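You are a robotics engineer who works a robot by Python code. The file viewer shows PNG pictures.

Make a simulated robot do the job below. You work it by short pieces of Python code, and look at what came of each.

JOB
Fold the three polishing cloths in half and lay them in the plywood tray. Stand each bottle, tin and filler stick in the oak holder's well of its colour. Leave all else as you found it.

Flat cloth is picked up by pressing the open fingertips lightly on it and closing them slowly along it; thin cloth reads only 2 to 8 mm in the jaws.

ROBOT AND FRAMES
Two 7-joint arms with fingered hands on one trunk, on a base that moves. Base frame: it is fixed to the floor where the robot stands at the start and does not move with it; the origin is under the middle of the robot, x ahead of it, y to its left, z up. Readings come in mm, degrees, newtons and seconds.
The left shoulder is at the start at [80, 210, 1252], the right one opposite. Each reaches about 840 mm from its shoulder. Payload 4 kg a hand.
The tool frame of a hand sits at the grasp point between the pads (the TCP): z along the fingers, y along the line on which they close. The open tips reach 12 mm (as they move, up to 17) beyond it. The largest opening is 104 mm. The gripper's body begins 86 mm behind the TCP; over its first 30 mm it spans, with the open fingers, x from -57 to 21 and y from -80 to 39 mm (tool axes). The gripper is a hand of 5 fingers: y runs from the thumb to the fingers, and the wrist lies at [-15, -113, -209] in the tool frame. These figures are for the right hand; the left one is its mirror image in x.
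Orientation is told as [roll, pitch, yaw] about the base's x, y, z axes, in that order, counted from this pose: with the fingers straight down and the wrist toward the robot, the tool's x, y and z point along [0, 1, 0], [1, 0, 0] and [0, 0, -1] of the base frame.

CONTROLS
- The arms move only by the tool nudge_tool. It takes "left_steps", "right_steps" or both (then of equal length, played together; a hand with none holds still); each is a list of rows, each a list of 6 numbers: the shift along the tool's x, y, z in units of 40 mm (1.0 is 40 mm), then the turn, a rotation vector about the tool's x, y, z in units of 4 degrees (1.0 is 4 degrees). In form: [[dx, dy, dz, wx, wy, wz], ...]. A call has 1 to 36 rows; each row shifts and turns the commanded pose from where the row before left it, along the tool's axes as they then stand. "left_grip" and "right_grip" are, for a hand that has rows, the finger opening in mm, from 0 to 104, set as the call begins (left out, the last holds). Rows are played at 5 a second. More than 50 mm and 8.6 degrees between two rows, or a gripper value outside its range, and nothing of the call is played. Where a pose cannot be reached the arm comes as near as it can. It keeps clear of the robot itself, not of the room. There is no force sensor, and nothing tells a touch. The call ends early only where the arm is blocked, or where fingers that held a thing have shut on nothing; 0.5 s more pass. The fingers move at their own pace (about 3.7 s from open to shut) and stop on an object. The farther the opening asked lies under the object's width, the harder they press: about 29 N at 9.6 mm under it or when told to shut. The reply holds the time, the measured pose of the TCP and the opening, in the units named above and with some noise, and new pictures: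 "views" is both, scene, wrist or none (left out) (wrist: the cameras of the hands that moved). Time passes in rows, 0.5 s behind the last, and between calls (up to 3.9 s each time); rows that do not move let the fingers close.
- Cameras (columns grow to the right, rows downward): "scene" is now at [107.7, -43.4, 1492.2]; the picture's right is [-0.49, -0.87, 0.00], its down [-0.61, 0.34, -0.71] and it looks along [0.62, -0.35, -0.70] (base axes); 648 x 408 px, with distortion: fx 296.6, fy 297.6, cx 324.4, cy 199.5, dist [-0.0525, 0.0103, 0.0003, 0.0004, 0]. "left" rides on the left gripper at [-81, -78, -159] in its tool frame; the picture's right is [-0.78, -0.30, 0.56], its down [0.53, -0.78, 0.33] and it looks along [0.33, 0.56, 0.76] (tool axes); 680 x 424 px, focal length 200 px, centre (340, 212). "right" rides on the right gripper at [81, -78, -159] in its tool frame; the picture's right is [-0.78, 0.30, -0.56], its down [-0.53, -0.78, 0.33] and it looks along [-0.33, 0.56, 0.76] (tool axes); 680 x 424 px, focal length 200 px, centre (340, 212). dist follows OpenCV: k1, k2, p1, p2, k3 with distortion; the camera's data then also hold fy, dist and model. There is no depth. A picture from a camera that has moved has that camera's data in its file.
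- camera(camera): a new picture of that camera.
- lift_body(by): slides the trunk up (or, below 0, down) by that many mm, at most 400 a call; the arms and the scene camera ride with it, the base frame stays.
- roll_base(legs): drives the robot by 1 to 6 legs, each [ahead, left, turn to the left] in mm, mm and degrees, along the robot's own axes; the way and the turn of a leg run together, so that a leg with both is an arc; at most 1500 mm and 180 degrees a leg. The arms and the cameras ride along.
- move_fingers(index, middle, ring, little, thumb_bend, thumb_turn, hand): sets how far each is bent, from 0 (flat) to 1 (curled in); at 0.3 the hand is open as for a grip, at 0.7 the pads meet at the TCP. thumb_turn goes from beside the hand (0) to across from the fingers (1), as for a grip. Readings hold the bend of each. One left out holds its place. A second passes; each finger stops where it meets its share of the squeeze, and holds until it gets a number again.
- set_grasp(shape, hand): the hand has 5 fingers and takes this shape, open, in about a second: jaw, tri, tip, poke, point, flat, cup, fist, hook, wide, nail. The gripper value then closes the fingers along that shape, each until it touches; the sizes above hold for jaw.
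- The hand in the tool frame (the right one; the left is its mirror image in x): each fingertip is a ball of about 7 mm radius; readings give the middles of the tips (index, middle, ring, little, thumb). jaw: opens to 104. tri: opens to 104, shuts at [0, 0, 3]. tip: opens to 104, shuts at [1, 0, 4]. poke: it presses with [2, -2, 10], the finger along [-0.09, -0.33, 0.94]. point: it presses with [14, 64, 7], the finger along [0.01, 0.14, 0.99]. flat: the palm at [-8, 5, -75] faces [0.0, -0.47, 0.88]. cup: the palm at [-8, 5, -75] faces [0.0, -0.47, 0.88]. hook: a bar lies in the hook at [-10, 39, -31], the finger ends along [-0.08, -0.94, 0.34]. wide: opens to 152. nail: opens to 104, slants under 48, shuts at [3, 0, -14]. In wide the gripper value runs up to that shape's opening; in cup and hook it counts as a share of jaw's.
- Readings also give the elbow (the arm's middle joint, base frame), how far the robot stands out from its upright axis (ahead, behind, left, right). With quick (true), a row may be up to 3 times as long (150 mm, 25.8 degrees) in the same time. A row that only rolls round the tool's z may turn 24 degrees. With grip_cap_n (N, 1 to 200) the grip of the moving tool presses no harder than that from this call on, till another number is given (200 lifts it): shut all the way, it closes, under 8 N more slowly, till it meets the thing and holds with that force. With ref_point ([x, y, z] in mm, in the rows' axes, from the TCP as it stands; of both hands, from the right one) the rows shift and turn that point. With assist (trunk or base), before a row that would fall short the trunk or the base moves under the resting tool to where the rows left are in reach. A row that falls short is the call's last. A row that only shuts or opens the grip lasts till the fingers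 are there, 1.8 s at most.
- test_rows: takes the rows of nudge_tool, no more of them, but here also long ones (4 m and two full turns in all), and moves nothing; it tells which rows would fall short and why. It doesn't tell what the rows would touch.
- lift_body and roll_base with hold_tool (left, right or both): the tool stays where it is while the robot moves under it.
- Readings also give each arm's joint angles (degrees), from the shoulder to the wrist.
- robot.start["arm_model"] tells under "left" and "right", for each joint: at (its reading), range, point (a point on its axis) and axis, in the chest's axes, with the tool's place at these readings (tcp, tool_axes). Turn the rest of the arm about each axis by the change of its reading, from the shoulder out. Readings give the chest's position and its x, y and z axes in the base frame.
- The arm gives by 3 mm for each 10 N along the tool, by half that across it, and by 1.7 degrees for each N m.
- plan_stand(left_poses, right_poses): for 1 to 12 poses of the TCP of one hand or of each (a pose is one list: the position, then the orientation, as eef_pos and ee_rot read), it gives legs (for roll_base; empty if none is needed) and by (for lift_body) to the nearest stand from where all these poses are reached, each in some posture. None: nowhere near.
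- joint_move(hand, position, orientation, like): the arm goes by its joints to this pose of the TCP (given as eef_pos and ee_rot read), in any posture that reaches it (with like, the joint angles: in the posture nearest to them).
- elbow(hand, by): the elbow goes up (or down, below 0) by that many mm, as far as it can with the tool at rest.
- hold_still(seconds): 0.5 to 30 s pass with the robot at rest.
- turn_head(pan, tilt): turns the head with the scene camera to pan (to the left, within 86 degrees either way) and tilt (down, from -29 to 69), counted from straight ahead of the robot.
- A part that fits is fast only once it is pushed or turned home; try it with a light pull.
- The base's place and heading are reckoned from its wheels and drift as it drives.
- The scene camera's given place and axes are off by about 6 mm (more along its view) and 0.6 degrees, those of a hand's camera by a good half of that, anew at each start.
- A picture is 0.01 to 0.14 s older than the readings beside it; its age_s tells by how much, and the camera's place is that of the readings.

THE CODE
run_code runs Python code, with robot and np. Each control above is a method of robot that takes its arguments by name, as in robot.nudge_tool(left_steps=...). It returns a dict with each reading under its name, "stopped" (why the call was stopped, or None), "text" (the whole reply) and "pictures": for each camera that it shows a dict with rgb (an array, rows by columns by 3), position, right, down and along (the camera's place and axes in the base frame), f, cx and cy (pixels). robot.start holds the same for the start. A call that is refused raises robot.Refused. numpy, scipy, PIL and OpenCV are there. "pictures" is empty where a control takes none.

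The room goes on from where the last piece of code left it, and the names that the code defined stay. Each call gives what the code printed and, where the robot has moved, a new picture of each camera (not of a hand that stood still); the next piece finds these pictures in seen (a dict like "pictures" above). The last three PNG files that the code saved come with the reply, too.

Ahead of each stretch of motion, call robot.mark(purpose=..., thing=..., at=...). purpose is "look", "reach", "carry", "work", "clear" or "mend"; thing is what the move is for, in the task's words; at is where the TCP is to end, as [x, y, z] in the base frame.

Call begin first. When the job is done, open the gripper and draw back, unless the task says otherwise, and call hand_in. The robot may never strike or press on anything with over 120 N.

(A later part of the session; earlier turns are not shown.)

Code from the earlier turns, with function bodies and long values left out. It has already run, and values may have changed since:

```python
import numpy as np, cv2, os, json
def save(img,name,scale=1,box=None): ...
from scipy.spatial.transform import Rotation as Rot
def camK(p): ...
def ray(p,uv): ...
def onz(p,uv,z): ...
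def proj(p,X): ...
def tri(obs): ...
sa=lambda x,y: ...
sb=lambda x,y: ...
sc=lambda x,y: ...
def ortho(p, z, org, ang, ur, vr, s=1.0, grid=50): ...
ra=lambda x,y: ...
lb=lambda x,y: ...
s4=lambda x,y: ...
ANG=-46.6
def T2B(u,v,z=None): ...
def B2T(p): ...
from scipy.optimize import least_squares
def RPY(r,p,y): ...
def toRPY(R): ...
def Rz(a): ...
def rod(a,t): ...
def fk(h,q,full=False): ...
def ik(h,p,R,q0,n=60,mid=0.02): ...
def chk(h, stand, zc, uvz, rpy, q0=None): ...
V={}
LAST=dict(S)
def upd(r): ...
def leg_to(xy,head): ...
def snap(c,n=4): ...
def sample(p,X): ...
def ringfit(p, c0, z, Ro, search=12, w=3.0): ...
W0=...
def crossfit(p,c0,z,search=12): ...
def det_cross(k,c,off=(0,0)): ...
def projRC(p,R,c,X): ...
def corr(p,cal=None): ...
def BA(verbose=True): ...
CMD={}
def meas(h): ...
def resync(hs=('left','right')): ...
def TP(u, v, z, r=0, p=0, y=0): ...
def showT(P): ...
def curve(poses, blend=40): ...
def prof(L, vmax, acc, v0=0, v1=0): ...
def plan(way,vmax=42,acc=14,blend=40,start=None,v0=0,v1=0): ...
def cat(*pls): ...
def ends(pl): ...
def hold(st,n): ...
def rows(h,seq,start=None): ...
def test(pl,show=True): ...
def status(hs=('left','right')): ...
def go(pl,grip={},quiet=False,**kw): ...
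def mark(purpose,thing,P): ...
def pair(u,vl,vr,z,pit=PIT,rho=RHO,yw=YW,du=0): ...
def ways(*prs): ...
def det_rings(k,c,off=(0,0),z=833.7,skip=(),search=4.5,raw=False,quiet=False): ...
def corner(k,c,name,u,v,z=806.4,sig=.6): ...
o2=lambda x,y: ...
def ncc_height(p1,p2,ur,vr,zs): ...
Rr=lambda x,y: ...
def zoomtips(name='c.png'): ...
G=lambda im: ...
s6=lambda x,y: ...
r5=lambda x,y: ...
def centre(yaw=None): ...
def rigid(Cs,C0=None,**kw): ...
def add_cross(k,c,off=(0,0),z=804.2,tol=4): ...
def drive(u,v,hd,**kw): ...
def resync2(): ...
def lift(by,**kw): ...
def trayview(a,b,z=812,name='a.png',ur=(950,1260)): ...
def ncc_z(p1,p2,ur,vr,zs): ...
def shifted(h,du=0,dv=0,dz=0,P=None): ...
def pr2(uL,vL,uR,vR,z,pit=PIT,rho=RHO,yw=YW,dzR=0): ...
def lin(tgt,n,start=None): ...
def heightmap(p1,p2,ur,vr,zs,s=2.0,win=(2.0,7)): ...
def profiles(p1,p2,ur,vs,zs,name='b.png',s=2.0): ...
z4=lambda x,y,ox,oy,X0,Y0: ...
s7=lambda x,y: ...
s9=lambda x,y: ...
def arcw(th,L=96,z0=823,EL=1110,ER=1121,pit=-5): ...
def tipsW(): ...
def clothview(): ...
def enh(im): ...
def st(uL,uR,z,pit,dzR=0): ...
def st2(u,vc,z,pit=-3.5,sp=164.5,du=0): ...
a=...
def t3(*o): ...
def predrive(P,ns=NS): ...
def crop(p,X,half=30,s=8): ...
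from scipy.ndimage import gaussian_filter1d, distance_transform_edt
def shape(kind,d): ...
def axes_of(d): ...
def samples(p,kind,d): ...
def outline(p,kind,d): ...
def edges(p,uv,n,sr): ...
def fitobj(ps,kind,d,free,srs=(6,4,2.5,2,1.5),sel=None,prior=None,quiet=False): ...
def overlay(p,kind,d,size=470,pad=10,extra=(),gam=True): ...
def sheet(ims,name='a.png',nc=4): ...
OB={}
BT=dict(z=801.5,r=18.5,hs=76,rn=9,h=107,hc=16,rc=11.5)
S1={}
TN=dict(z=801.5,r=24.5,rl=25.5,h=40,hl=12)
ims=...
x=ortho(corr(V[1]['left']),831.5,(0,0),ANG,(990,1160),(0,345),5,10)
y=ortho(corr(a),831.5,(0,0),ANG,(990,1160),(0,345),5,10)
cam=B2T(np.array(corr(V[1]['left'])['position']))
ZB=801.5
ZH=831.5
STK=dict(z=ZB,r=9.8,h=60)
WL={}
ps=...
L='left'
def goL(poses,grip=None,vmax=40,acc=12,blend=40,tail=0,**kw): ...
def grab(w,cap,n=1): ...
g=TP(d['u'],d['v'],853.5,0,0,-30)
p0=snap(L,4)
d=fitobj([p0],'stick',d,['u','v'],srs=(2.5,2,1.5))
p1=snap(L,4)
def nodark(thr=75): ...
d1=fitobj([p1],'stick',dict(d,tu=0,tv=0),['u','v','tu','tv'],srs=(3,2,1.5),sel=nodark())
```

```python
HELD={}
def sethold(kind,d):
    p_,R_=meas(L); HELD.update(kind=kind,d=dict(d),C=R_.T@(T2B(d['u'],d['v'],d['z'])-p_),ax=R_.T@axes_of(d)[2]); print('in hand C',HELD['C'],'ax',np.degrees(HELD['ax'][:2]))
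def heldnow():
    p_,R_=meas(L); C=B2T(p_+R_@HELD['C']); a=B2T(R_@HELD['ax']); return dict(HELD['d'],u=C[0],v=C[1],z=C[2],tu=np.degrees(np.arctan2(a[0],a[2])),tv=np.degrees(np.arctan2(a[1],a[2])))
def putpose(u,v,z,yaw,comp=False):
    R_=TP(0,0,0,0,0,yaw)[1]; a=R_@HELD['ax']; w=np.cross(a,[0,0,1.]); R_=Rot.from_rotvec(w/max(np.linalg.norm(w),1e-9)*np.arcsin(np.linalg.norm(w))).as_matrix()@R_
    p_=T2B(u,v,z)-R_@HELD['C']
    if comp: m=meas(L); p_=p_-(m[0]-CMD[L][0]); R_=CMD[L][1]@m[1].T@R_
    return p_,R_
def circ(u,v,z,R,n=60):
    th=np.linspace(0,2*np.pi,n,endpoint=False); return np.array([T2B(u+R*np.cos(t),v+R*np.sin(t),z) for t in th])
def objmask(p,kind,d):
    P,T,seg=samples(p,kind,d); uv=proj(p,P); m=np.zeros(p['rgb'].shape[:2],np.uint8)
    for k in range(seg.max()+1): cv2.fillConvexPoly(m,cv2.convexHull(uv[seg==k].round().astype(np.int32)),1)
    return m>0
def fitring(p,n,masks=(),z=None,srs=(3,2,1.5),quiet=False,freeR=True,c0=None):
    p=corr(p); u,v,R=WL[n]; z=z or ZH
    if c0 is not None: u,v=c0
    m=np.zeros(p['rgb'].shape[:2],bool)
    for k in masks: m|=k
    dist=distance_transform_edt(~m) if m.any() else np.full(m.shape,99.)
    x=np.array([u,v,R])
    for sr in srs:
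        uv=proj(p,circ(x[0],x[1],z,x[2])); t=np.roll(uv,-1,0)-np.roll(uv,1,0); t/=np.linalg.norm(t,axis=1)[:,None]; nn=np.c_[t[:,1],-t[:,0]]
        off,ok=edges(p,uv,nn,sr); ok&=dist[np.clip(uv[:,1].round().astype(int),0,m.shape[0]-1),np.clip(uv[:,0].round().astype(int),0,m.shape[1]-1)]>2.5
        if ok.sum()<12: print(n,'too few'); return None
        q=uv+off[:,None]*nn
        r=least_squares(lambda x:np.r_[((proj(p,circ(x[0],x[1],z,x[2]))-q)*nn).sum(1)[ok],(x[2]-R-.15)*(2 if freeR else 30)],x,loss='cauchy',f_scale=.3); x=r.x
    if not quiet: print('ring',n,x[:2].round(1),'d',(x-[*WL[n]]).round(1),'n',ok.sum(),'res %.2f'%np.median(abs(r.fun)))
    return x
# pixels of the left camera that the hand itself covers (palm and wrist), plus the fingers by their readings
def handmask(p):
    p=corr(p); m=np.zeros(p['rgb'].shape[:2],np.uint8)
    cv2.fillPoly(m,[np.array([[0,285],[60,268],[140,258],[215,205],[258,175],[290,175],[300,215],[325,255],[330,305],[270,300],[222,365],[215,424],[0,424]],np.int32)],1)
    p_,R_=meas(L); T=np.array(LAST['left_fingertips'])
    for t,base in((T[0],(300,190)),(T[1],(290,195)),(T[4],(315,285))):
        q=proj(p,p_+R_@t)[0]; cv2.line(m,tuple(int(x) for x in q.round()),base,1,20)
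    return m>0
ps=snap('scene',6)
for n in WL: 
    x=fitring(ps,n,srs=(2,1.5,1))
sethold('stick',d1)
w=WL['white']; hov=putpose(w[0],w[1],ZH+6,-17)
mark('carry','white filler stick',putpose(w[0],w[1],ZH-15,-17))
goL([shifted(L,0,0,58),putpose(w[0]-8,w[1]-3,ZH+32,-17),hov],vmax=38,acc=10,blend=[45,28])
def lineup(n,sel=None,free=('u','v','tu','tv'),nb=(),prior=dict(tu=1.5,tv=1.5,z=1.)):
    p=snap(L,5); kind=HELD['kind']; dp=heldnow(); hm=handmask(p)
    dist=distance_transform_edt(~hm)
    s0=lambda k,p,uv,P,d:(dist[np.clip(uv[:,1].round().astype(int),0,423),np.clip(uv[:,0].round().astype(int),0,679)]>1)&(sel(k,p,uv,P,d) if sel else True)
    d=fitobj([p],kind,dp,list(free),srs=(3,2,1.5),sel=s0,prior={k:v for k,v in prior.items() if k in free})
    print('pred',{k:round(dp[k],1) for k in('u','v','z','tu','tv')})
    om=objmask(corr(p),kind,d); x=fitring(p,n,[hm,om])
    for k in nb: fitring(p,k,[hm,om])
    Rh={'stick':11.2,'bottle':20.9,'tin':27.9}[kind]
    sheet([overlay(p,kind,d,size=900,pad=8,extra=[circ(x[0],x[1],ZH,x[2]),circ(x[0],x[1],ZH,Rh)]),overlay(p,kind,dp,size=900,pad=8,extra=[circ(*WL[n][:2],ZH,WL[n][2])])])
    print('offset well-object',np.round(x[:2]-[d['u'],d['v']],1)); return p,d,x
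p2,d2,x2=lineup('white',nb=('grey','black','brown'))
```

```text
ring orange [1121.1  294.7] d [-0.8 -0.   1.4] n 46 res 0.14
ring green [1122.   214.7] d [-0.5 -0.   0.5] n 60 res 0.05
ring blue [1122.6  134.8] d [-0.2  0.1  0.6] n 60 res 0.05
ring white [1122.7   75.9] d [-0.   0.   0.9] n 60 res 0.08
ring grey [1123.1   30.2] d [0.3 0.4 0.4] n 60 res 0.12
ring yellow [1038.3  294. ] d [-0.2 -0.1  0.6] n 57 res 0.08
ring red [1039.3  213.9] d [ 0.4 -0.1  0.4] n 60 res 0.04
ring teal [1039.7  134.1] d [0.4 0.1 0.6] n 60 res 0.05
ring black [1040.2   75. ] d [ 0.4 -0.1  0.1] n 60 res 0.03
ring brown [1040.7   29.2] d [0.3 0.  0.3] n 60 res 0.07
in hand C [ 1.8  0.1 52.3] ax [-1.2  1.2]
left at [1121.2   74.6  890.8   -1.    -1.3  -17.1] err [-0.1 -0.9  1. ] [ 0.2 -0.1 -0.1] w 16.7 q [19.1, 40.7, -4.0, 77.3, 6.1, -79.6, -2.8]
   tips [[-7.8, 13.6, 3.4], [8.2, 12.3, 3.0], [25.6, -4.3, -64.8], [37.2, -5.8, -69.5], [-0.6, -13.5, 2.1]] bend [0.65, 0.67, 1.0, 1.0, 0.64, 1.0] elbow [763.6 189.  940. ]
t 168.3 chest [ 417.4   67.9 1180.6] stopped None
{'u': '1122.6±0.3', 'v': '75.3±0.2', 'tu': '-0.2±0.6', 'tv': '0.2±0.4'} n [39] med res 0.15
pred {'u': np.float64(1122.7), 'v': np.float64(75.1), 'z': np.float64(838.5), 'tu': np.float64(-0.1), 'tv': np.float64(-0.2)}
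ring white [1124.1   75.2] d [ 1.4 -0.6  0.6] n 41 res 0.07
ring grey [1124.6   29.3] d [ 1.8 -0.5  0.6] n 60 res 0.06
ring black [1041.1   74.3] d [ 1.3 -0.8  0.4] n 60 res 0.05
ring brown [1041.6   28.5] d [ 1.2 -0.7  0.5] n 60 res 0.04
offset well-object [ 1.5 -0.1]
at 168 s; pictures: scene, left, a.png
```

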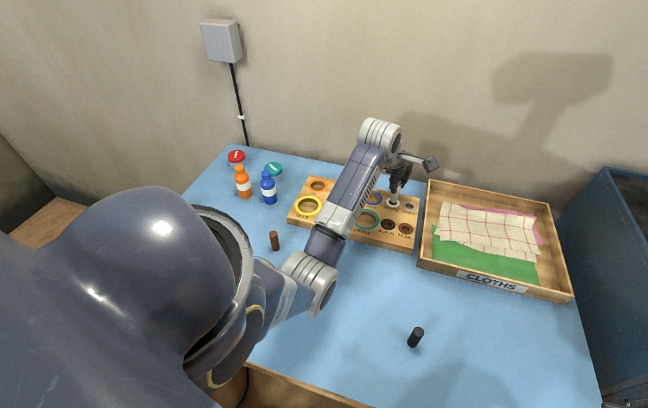

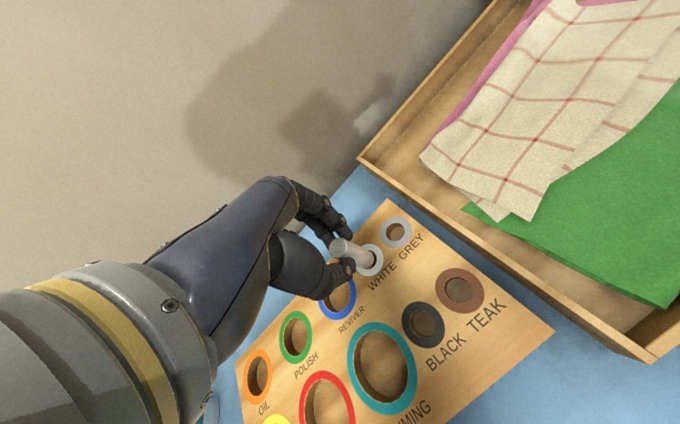

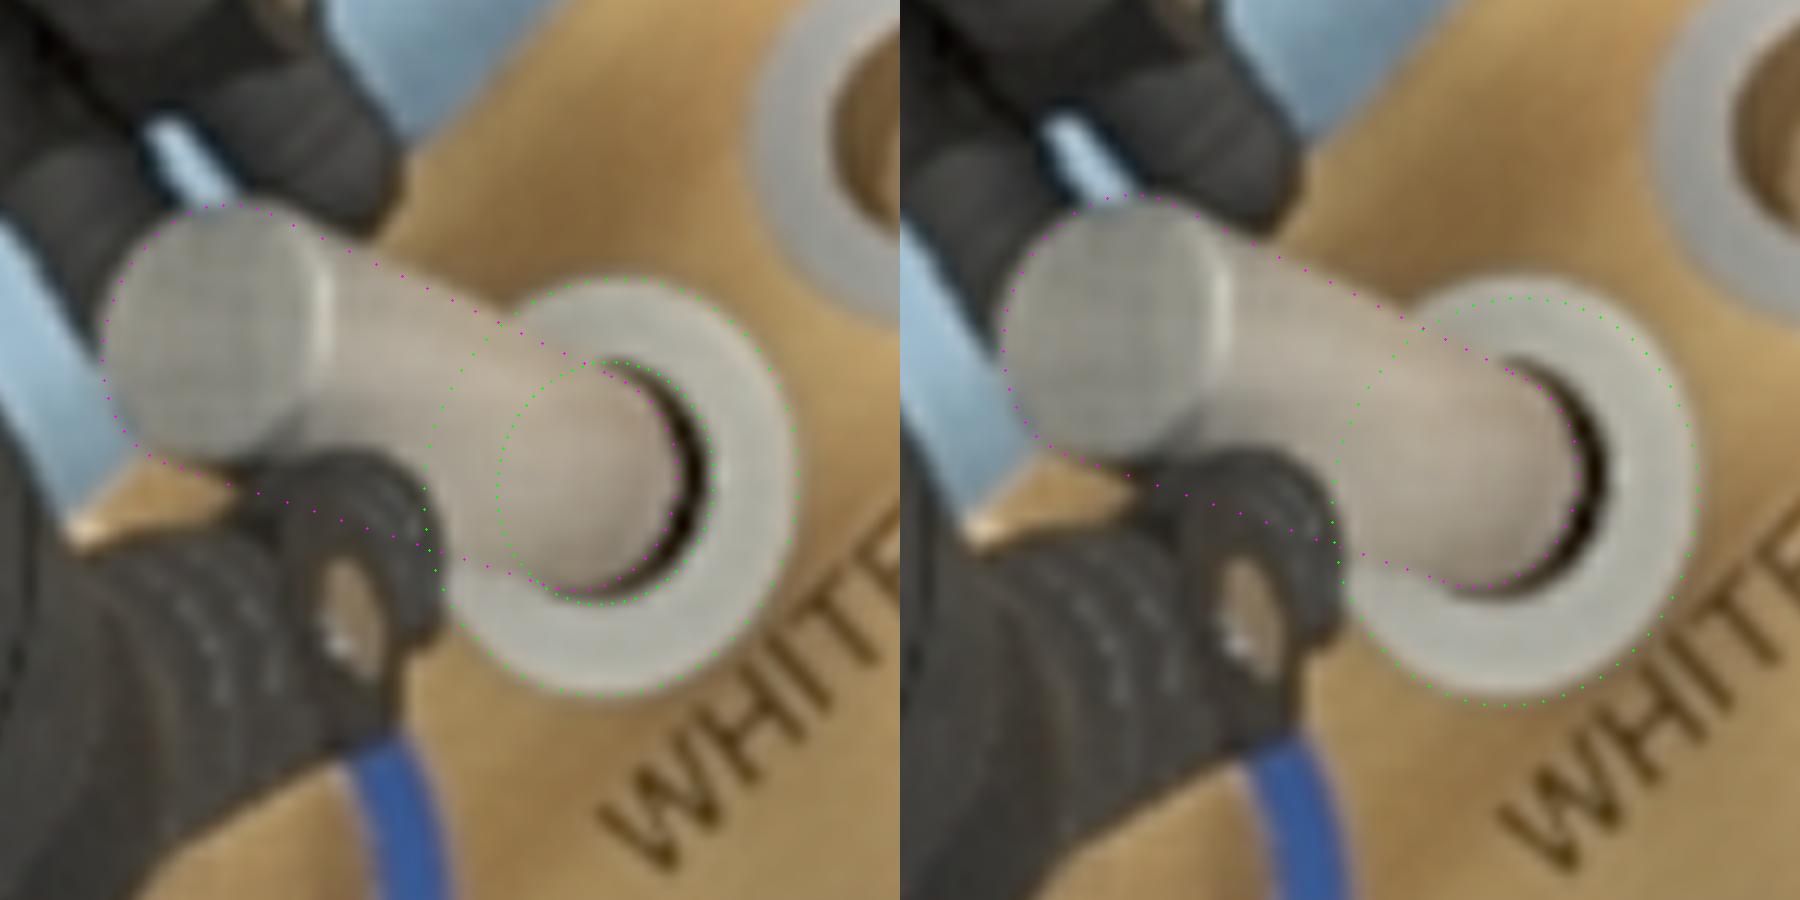

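```python
def insert(d,x,zf=816.8,extra=(0,0)):
    du,dv=x[0]-d['u']+extra[0],x[1]-d['v']+extra[1]; e0=meas(L)[0]-CMD[L][0]
    a_=shifted(L,du,dv,ZH+2.5-d['z']); b_=shifted(L,du,dv,ZH-3-d['z']); c_=shifted(L,du,dv,zf-d['z'])
    go(cat(lin({L:a_},2),lin({L:b_},2,{L:a_}),lin({L:c_},3,{L:b_})))
    print('change of error',B2T(meas(L)[0]-CMD[L][0]-e0))
    p=snap(L,4); dp=heldnow(); print('pred',{k:round(float(dp[k]),1) for k in('u','v','z','tu','tv')})
    sheet([overlay(p,HELD['kind'],dp,size=900,pad=14,extra=[circ(x[0],x[1],ZH,x[2])])]); return p
sethold('stick',d2)
p3=insert(d2,x2)
```

```text
in hand C [ 1.9 -0.1 52.3] ax [-0.9  1. ]
left at [1123.1   74.9  868.6   -1.1   -1.2  -17.1] err [ 0.3 -0.5  0.5] [ 0.1 -0.  -0.1] w 15.0 q [19.1, 38.9, -3.9, 75.5, 6.1, -76.1, -3.2]
   tips [[-7.8, 13.6, 3.4], [8.9, 13.1, 4.6], [25.6, -4.3, -64.8], [37.2, -5.8, -69.5], [0.8, -13.8, 1.5]] bend [0.66, 0.66, 1.0, 1.0, 0.64, 1.0] elbow [755.1 190.2 935. ]
t 170.0 chest [ 417.4   68.  1180.6] stopped None
change of error [ 0.4  0.4 -0.5]
pred {'u': 1124.3, 'v': 75.5, 'z': 816.3, 'tu': -0.1, 'tv': 0.2}
at 170 s; pictures: scene, left, a.png
```

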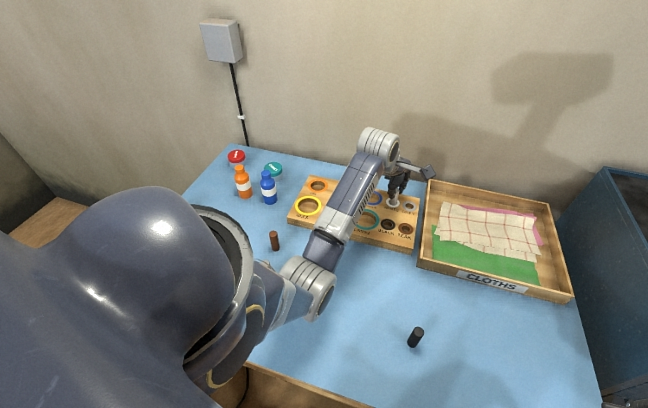

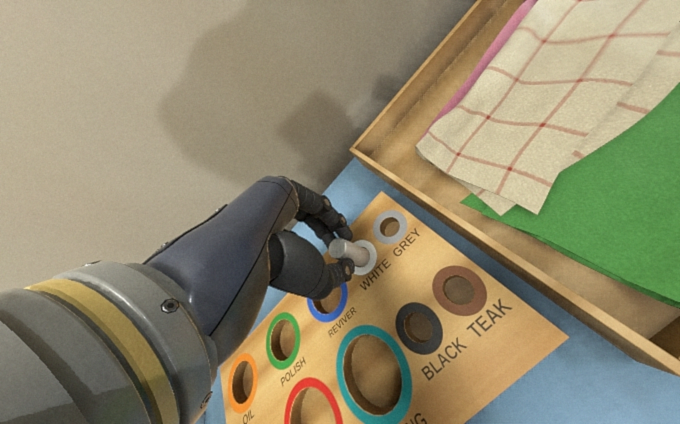

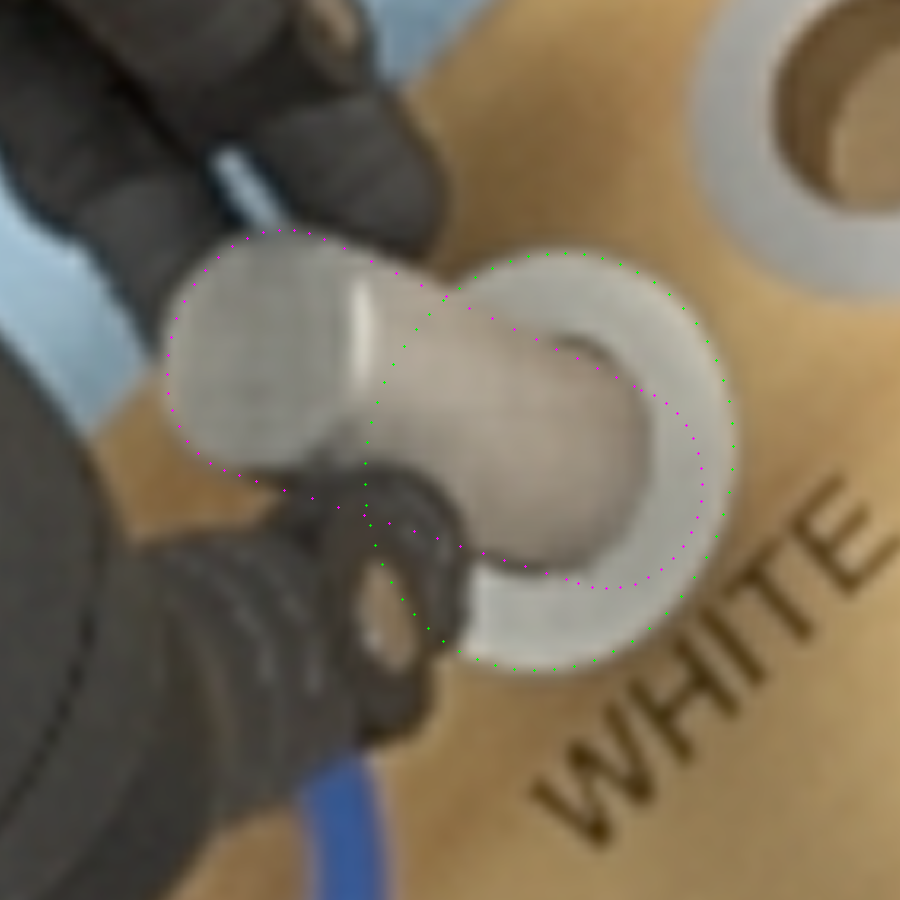

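```python
def leave_and_reach(name,thing_prev,up,poses,grip,wait=2,vmax=40,blend=35,thing=None):
    mark('clear',thing_prev,shifted(L,0,0,up))
    pl=plan({L:[shifted(L,0,0,up)]+poses},vmax=vmax,acc=10,blend=blend)
    pl=cat(hold({L:CMD[L]},wait),pl)
    assert test(pl,show=False), test(pl)
    mark('reach',thing,poses[-1])
    return go(pl,{L:grip})
d=OB['black']; g=TP(d['u'],d['v'],853.5,0,0,-38)
leave_and_reach('black','white filler stick',45,[TP(d['u']+3,d['v']+1,908,0,0,-38),g],36,blend=[22,28],thing='black filler stick')
p0=snap(L,4); d=fitobj([p0],'stick',d,['u','v'],srs=(2.5,2,1.5)); OB['black']=d
ps=snap('scene',5); dw=fitobj([ps],'stick',dict(STK,u=WL['white'][0],v=WL['white'][1],z=816,tu=0,tv=0),['z'],srs=(2,1.5),sel=lambda k,p,uv,P,d:P[:,2]>845)
sheet([overlay(p0,'stick',d,size=700,pad=25),overlay(ps,'stick',dw,size=700,pad=20)])
```

```text
left at [776.1 -25.1 853.4   0.   -0.1 -37.8] err [ 0.6  0.2 -0.1] [-0.1 -0.1  0.2] w 37.1 q [-3.6, -6.0, -22.3, 128.2, -11.5, -86.4, 12.4]
   tips [[-8.6, 24.2, 3.0], [8.3, 25.5, 3.9], [25.5, -7.2, -56.9], [35.9, -8.0, -61.6], [0.1, -26.2, 2.6]] bend [0.57, 0.56, 0.95, 0.96, 0.55, 1.0] elbow [546.3 248.6 884. ]
t 175.3 chest [ 416.2   67.9 1180.6] stopped None
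{'u': '777.9±0.6', 'v': '-25.6±0.2'} n [23] med res 0.39
{'z': '815.9±0.6'} n [37] med res 0.15
at 175 s; pictures: scene, left, a.png
```

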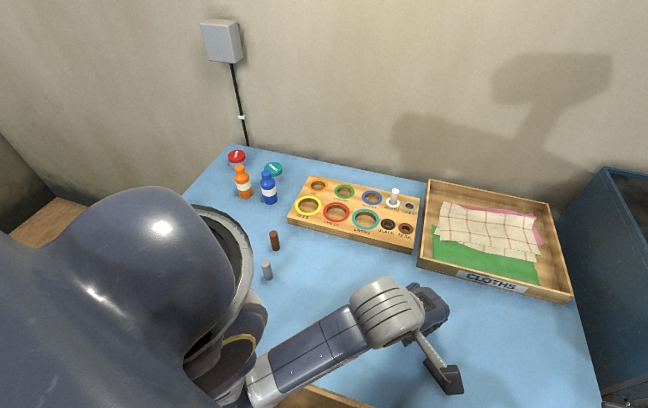

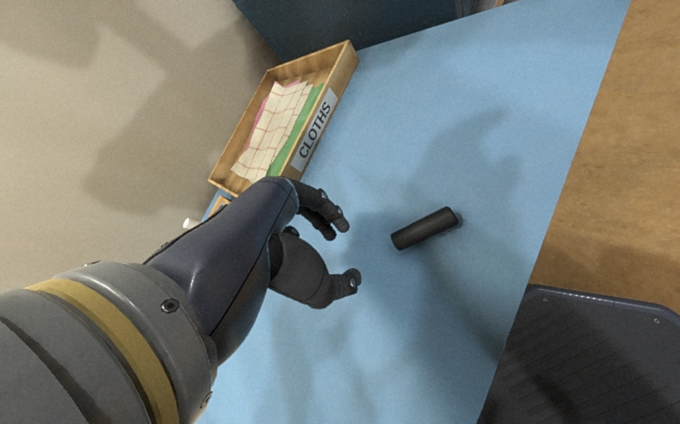

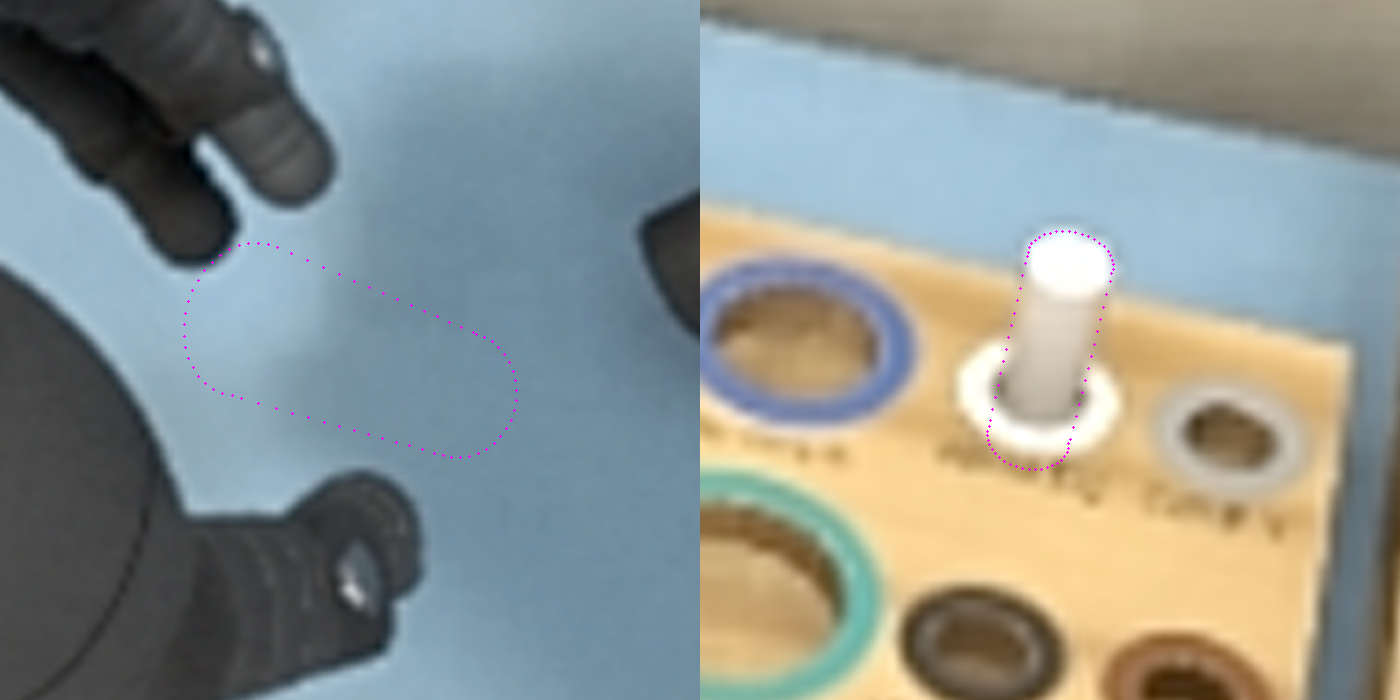

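```python
V[11]={c:snap(c,6) for c in('scene','left','right')}
x=ortho(corr(V[11]['left']),811.3,(0,0),ANG,(630,830),(-170,30),4,20); y=ortho(corr(V[11]['right']),811.3,(0,0),ANG,(630,830),(-170,30),4,20)
save(G(np.hstack([x,y])),'a.png')
save(G(V[11]['right']['rgb']),'b.png',2)
save(G(V[11]['left']['rgb']),'c.png',8,(370,180,490,270))
```

```text
at 175 s; pictures: a.png, b.png, c.png
```

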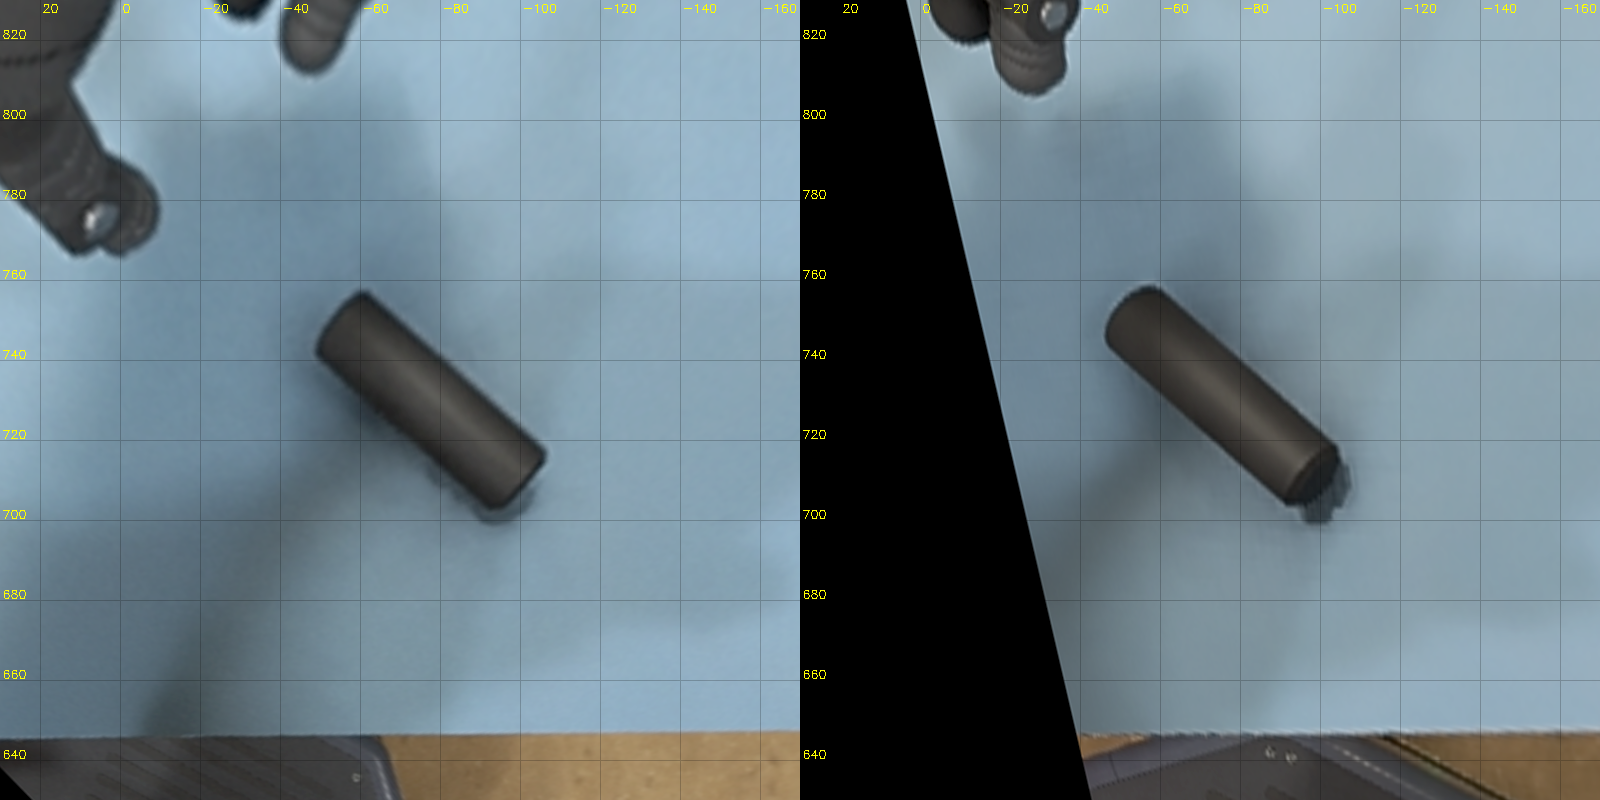

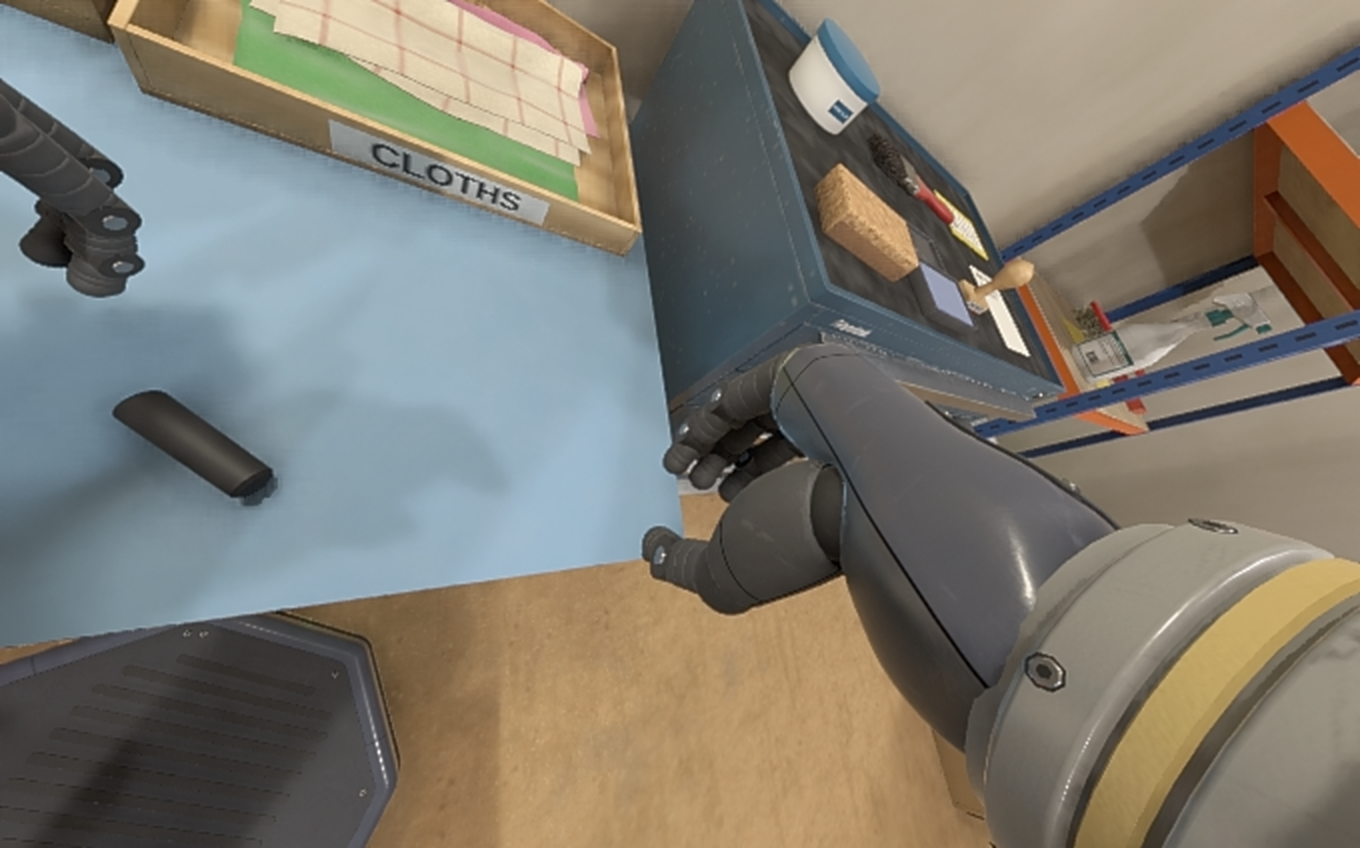

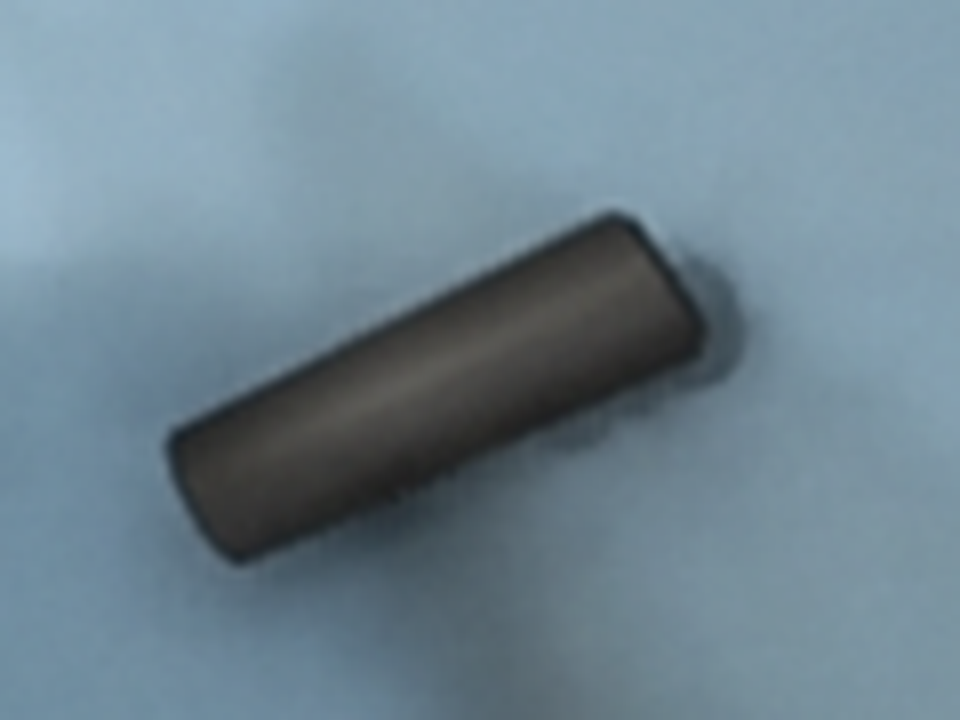

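```python
s0=TP(1122.8,75.4,868.1,-1.2,-1.2,-17)
pl=plan({L:[TP(1122.8,75.4,913.1,-1.2,-1.2,-17),TP(778.5,-24.4,908,0,0,-38),TP(775.5,-25.4,853.5,0,0,-38)]},vmax=40,acc=10,blend=[22,28],start={L:s0})
for P in pl[L]: print(showT(P))
print(robot.start['arm_model']['left']['range'])
print(LAST['text'])
```

```text
[1122.8   75.4  874.6   -1.2   -1.2  -17. ]
[1122.8   75.4  890.6   -1.2   -1.2  -17. ]
[1111.6   72.2  911.3   -1.2   -1.2  -17.7]
[1078.    62.4  912.4   -1.    -1.1  -19.7]
[1040.5   51.5  911.9   -0.9   -1.   -22. ]
[1003.    40.7  911.3   -0.7   -0.8  -24.3]
[965.4  29.8 910.8  -0.6  -0.7 -26.6]
[927.9  18.9 910.2  -0.5  -0.6 -28.9]
[890.3   8.  909.7  -0.3  -0.4 -31.2]
[852.8  -2.9 909.1  -0.2  -0.3 -33.5]
[815.3 -13.7 908.5  -0.1  -0.1 -35.8]
[783.7 -22.9 899.9  -0.   -0.  -37.7]
[776.7 -25.  876.    0.    0.  -38. ]
[775.9 -25.3 860.    0.    0.  -38. ]
[775.5 -25.4 853.5   0.    0.  -38. ]
[[-107.0, 107.0], [-66.0, 124.0], [-147.0, 147.0], [2.0, 147.0], [-164.0, 164.0], [-115.0, 115.0], [-172.0, 172.0]]
t: 0.0
left_eef_pos: [497.8, 1.7, 985.5]
left_ee_rot: [0.1, 0.0, 0.0]
left_grip_width: 103.7
left_shape: jaw
left_bend: [0.3, 0.3, 0.3, 0.3, 0.3, 0.97]
left_fingertips: [[-6.1, 57.8, 2.3], [10.2, 59.4, 4.0], [27.8, 60.4, -0.2], [43.4, 56.8, -19.5], [-0.2, -59.0, 2.0]]
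left_joint angles: [-27.9, 32.2, -6.0, 98.2, -16.6, -98.0, 26.7]
left_elbow: [207.0, 145.0, 987.0]
right_eef_pos: [298.5, -392.9, 978.3]
right_ee_rot: [0.1, 0.1, 0.1]
right_grip_width: 103.7
right_shape: jaw
right_bend: [0.3, 0.3, 0.3, 0.3, 0.3, 0.97]
right_fingertips: [[5.7, 57.7, 2.5], [-11.2, 59.2, 4.1], [-27.7, 59.1, -0.3], [-43.6, 56.5, -19.3], [0.1, -59.3, 2.3]]
right_joint angles: [100.0, 13.7, -41.0, 127.1, 42.3, -108.5, -33.7]
right_elbow: [57.0, -263.0, 957.0]
trunk travel left (down, up): [-627.0, 213.0]
robot x, y, heading: [3.8, 1.1, -0.1]
stands out: [570.0, 270.0, 300.0, 460.0]
chest position: [2.2, -1.2, 1251.5]
chest axes: [[1.0, 0.0, -0.0017], [0.0, 1.0, 0.001], [0.0017, -0.001, 1.0]]
head pan, tilt: [-29.1, 44.3]
at 175 s; pictures: none, as the robot has not moved
```

```python
def axes_of(d):
    if 'az' in d:
        el=np.radians(d.get('el',0)); a=T2B(np.cos(np.radians(d['az']))*np.cos(el),np.sin(np.radians(d['az']))*np.cos(el),np.sin(el)); e1=np.cross([0,0,1.],a)
    else:
        a=T2B(np.tan(np.radians(d.get('tu',0))),np.tan(np.radians(d.get('tv',0))),1); a=a/np.linalg.norm(a); e1=np.cross([0,1,0],a)
    e1=e1/np.linalg.norm(e1); return e1,np.cross(a,e1),a
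db=dict(STK,u=751,v=-53,z=811.3,az=227.7,el=0)
ps=[V[11]['left'],V[11]['right']]
d_=fitobj(ps,'stick',db,['u','v','az','z','h','r'],srs=(3,2,1.5))
db=fitobj(ps[:1],'stick',db,['u','v','az'],srs=(3,2,1.5))
sheet([overlay(p,'stick',db,size=700) for p in ps])
def lying_grasp(db,tilt=22,fromtop=14.5,zmid=812.9):
    ax=axes_of(db)[2]; M=T2B(db['u'],db['v'],zmid)+ax*(db['h']-fromtop); R_=TP(0,0,0,tilt,0,db['az']-270)[1]
    return M-R_@[0,0,3.3],R_
g=lying_grasp(db); print(showT(g))
HELD.update(kind='stick',d=dict(STK),C=g[1].T@(T2B(db['u'],db['v'],db['z'])-g[0]),ax=g[1].T@axes_of(db)[2]); print(HELD)
def putpose(u,v,z,yaw,roll=0,pit=0):
    R_=TP(0,0,0,roll,pit,yaw)[1]; a=R_@HELD['ax']; w=np.cross(a,[0,0,1.]); R_=Rot.from_rotvec(w/max(np.linalg.norm(w),1e-9)*np.arcsin(np.linalg.norm(w))).as_matrix()@R_
    return T2B(u,v,z)-R_@HELD['C'],R_
stn=(415,68,-28.2)
q,e,a_,el=chk(L,stn,1181,showT(g)[:3],showT(g)[3:],LAST['left_joint angles']); print(q,e,a_,el)
for yw in(40,50,60,70):
    P=putpose(1041,74.4,816,yw,-68); print(yw,showT(P),chk(L,stn,1181,showT(P)[:3],showT(P)[3:],[15,20,0,95,60,-20,0]))
for yw in(45,60):
    pl=plan({L:[shifted(L,0,0,30,g),g,shifted(L,10,5,70,g),putpose(1020,80,875,yw,-68),putpose(1041,74.4,816,yw,-68)]},vmax=42,acc=40,blend=2); test(pl)
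```

```text
{'u': '750.4±0.2', 'v': '-53.7±0.2', 'az': '228.4±0.2', 'z': '811.6±0.4', 'h': '61.0±0.3', 'r': '9.8±0.1'} n [67, 69] med res 0.15
{'u': '749.3±0.2', 'v': '-54.7±0.2', 'az': '228.5±0.4'} n [69] med res 0.25
[718.3 -89.7 816.   22.    0.  -41.5]
{'kind': 'stick', 'd': {'z': 801.5, 'r': 9.8, 'h': 60}, 'C': array([41.6, -0. , 21.8]), 'ax': array([-0.9, -0. , -0.4])}
[-27.8   7.1 -35.2 106.8 -37.1 -98.8  31.9] 0.0 0.0 [605.1 205.8 881.3]
40 [1038.    78.   862.7  -68.     0.    40. ] (array([  5.5,  -6.1,   8. , 100.2,  -9.2, -22. ,  86.8]), np.float64(0.0), np.float64(0.0), array([535.1, 234.2, 884.7]))
50 [1037.4   77.4  862.7  -68.     0.    50. ] (array([ -8.9,  -5.8,  12.6,  99.9, -45.4, -32. , 125.7]), np.float64(0.0), np.float64(0.0), array([541.4, 243.5, 884.4]))
60 [1037.    76.7  862.7  -68.     0.    60. ] (array([-40.7,  -3.4,  35.3,  97.4, -59.4, -47.8, 142.7]), np.float64(0.0), np.float64(0.0), array([560.8, 244.3, 882.4]))
70 [1036.6   76.   862.7  -68.     0.    70. ] (array([-64.1,  63.6, 123.1,  92.7, -44.6,  10.7,  63.7]), np.float64(0.0), np.float64(0.0), array([ 556. ,  -55.4, 1057.6]))
24 rows: every row is in reach
25 rows: every row is in reach
at 175 s; pictures: scene, a.png
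```

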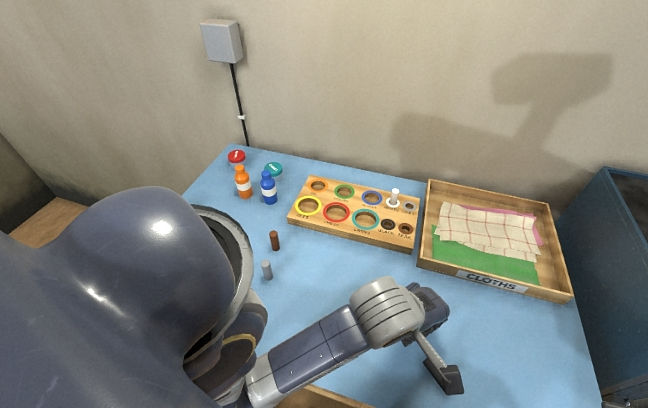

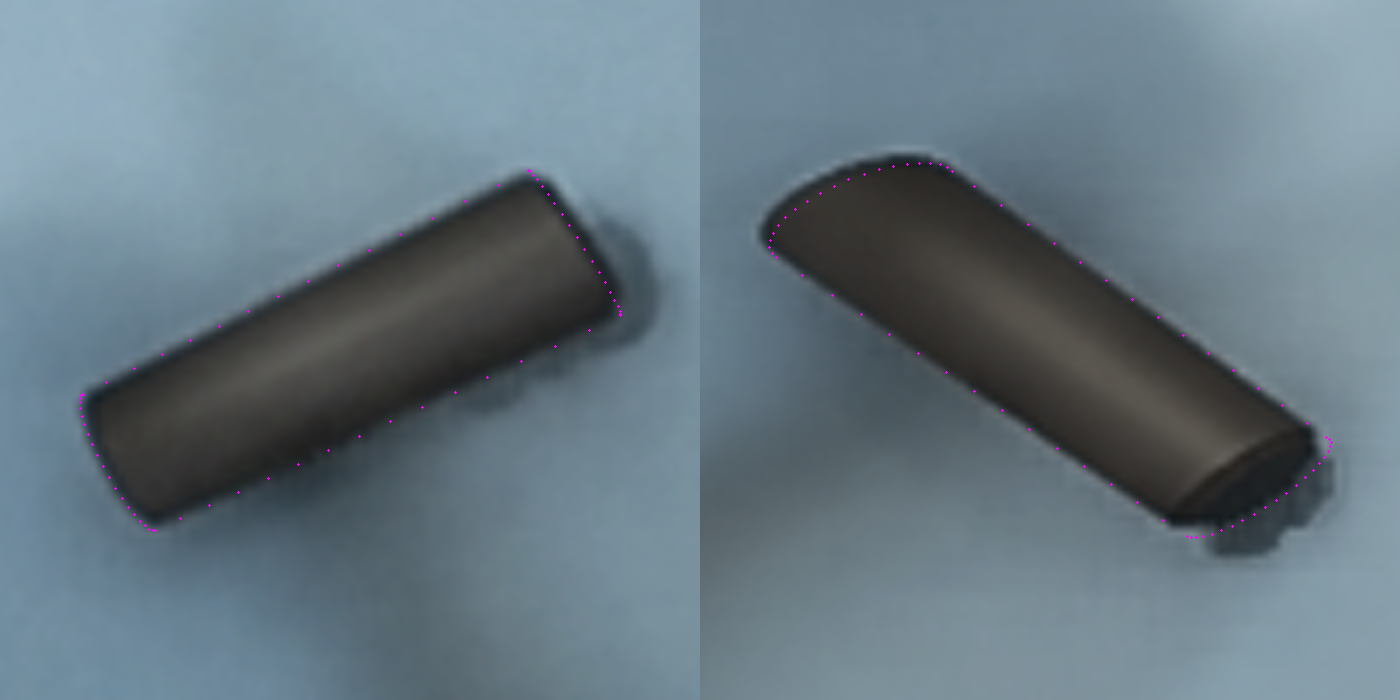

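```python
db=dict(d_,z=811.3)
g=lying_grasp(db,tilt=30,fromtop=13.5,zmid=813.4); print(showT(g))
HELD.update(kind='stick',d=dict(STK,h=61),C=g[1].T@(T2B(db['u'],db['v'],db['z'])-g[0]),ax=g[1].T@axes_of(db)[2])
for yw in(35,45,55):
    P=putpose(1041,74.4,816,yw,-60); print(yw,showT(P),chk(L,stn,1181,showT(P)[:3],showT(P)[3:],[15,20,0,95,0,-30,80]))
pl=plan({L:[shifted(L,0,0,30,g),g,shifted(L,10,5,70,g),putpose(1020,80,875,45,-60),putpose(1041,74.4,816,45,-60)]},vmax=42,acc=40,blend=2)
if test(pl):
    mark('mend','black filler stick',g)
    goL([shifted(L,0,0,27,g)],grip=40,vmax=22,acc=7)
    p0=snap(L,4); db2=fitobj([p0],'stick',db,['u','v','az'],srs=(3,2,1.5),sel=lambda k,p,uv,P,d:distance_transform_edt(~handmask(p0))[uv[:,1].astype(int),uv[:,0].astype(int)]>1)
    sheet([overlay(p0,'stick',db2,size=800,pad=25)]); print(showT(lying_grasp(db2,tilt=30,fromtop=13.5,zmid=813.4)))
```

```text
[717.7 -90.4 816.3  30.    0.  -41.6]
35 [1038.2   78.5  865.1  -60.     0.    35. ] (array([ 20.2,  -2.5,  -2.8, 103. ,   4.9, -34.2,  65.3]), np.float64(0.0), np.float64(0.0), array([550.9, 222.5, 882.1]))
45 [1037.5   77.9  865.1  -60.     0.    45. ] (array([  8.2,  -3.1,   0.3, 103.5, -24.2, -37.3,  96.9]), np.float64(0.0), np.float64(0.0), array([549.6, 229.2, 882.5]))
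55 [1036.9   77.2  865.1  -60.     0.    55. ] (array([ -1.8,  -1.2,   1.9, 101.8, -44. , -47.8, 118.9]), np.float64(0.0), np.float64(0.0), array([560.5, 229.5, 881.4]))
25 rows: every row is in reach
left at [717.6 -91.2 843.8  29.9  -0.1 -41.8] err [-0.2 -0.7  0.5] [-0.1 -0.  -0.2] w 40.5 q [-25.2, 15.1, -45.6, 105.1, -38.4, -110.4, 30.5]
   tips [[-8.8, 27.5, 3.0], [9.5, 26.9, 4.8], [25.5, -7.2, -56.9], [35.9, -8.0, -61.6], [-0.2, -28.5, 2.2]] bend [0.55, 0.55, 0.95, 0.96, 0.55, 1.0] elbow [634.6 173.4 887. ]
t 178.0 chest [ 416.    67.5 1180.3] stopped None
{'u': '750.6±0.3', 'v': '-53.8±0.3', 'az': '228.1±0.4'} n [54] med res 0.10
[717.8 -90.3 816.3  30.    0.  -41.9]
at 178 s; pictures: scene, left, a.png
```

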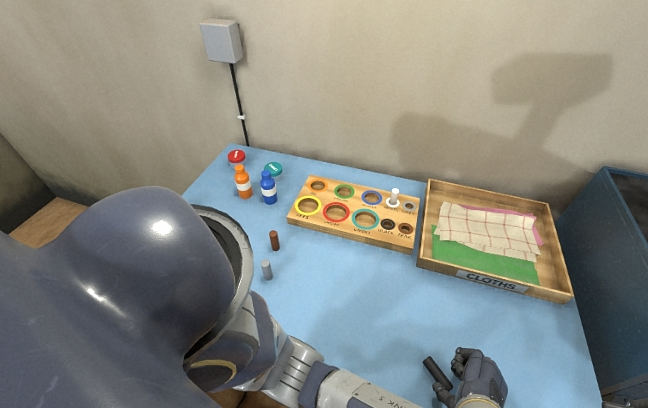

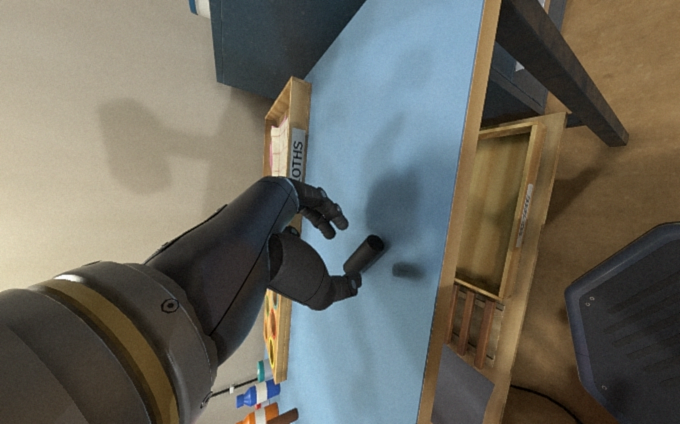

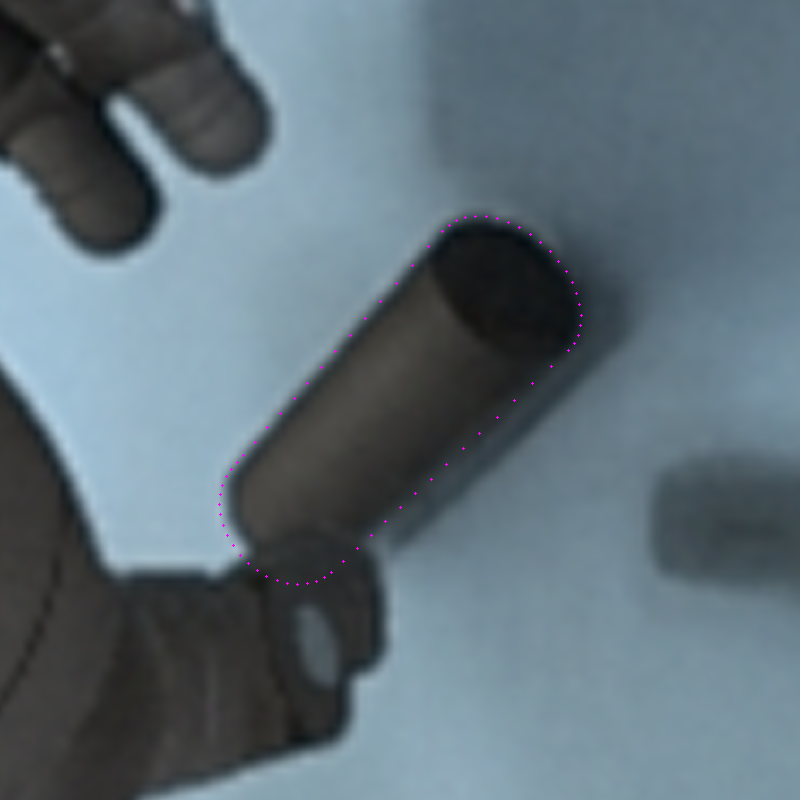

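```python
db=db2; g=lying_grasp(db,tilt=30,fromtop=13.5,zmid=813.4); g=shifted(L,0.1,0.5,-0.3,g)
mark('mend','black filler stick',g)
goL([g],vmax=10,acc=5)
grab(11,12,5); tipsW()
p1=snap(L,4); hm=distance_transform_edt(~handmask(p1))
selh=lambda k,p,uv,P,d:hm[uv[:,1].astype(int),uv[:,0].astype(int)]>1
d1=fitobj([p1],'stick',db,['u','v','az','el'],srs=(3,2,1.5),sel=selh,prior=dict(el=2))
sheet([overlay(p1,'stick',db,size=700,pad=25),overlay(p1,'stick',d1,size=700,pad=25)])
```

```text
left at [717.8 -90.4 816.2  29.9  -0.1 -41.8] err [-0.2 -0.5  0.2] [-0.1 -0.   0.1] w 40.5 q [-24.1, 11.5, -45.7, 102.2, -39.8, -105.2, 33.0]
   tips [[-7.5, 26.5, 2.8], [9.5, 26.9, 4.8], [25.5, -7.2, -56.9], [35.9, -8.0, -61.6], [-0.2, -28.5, 2.2]] bend [0.55, 0.55, 0.95, 0.96, 0.55, 1.0] elbow [624.3 188.6 884. ]
t 179.5 chest [ 416.    67.6 1180.3] stopped None
left at [718.5 -90.6 817.1  30.   -0.2 -41.8] err [ 0.6 -0.7  1.1] [-0.1 -0.1  0.1] w 14.6 q [-24.1, 11.6, -45.7, 102.3, -39.8, -105.2, 32.9]
   tips [[-8.9, 13.1, 4.0], [9.7, 12.4, 3.9], [24.7, -5.3, -63.5], [36.1, -5.8, -68.7], [-0.4, -13.6, 2.4]] bend [0.64, 0.66, 1.0, 1.0, 0.64, 1.0] elbow [624.3 188.6 884. ]
t 181.5 chest [ 416.1   67.4 1180.3] stopped None
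left [[724.5, -103.6, 809.2], [734.7, -91.1, 818.6], [707.5, -94.6, 884.4], [712.0, -88.8, 894.6], [709.0, -80.9, 814.8]] [28.1 27.9 71. ]
right [[689.0, -272.8, 946.0], [681.5, -288.1, 945.8], [673.2, -301.5, 949.1], [667.5, -316.6, 962.4], [650.5, -258.5, 945.9]] [41.1 42.9 48.7]
{'u': '752.1±1.1', 'v': '-54.6±1.0', 'az': '226.2±1.1', 'el': '-0.0±1.0'} n [14] med res 0.11
at 182 s; pictures: scene, left, a.png
```

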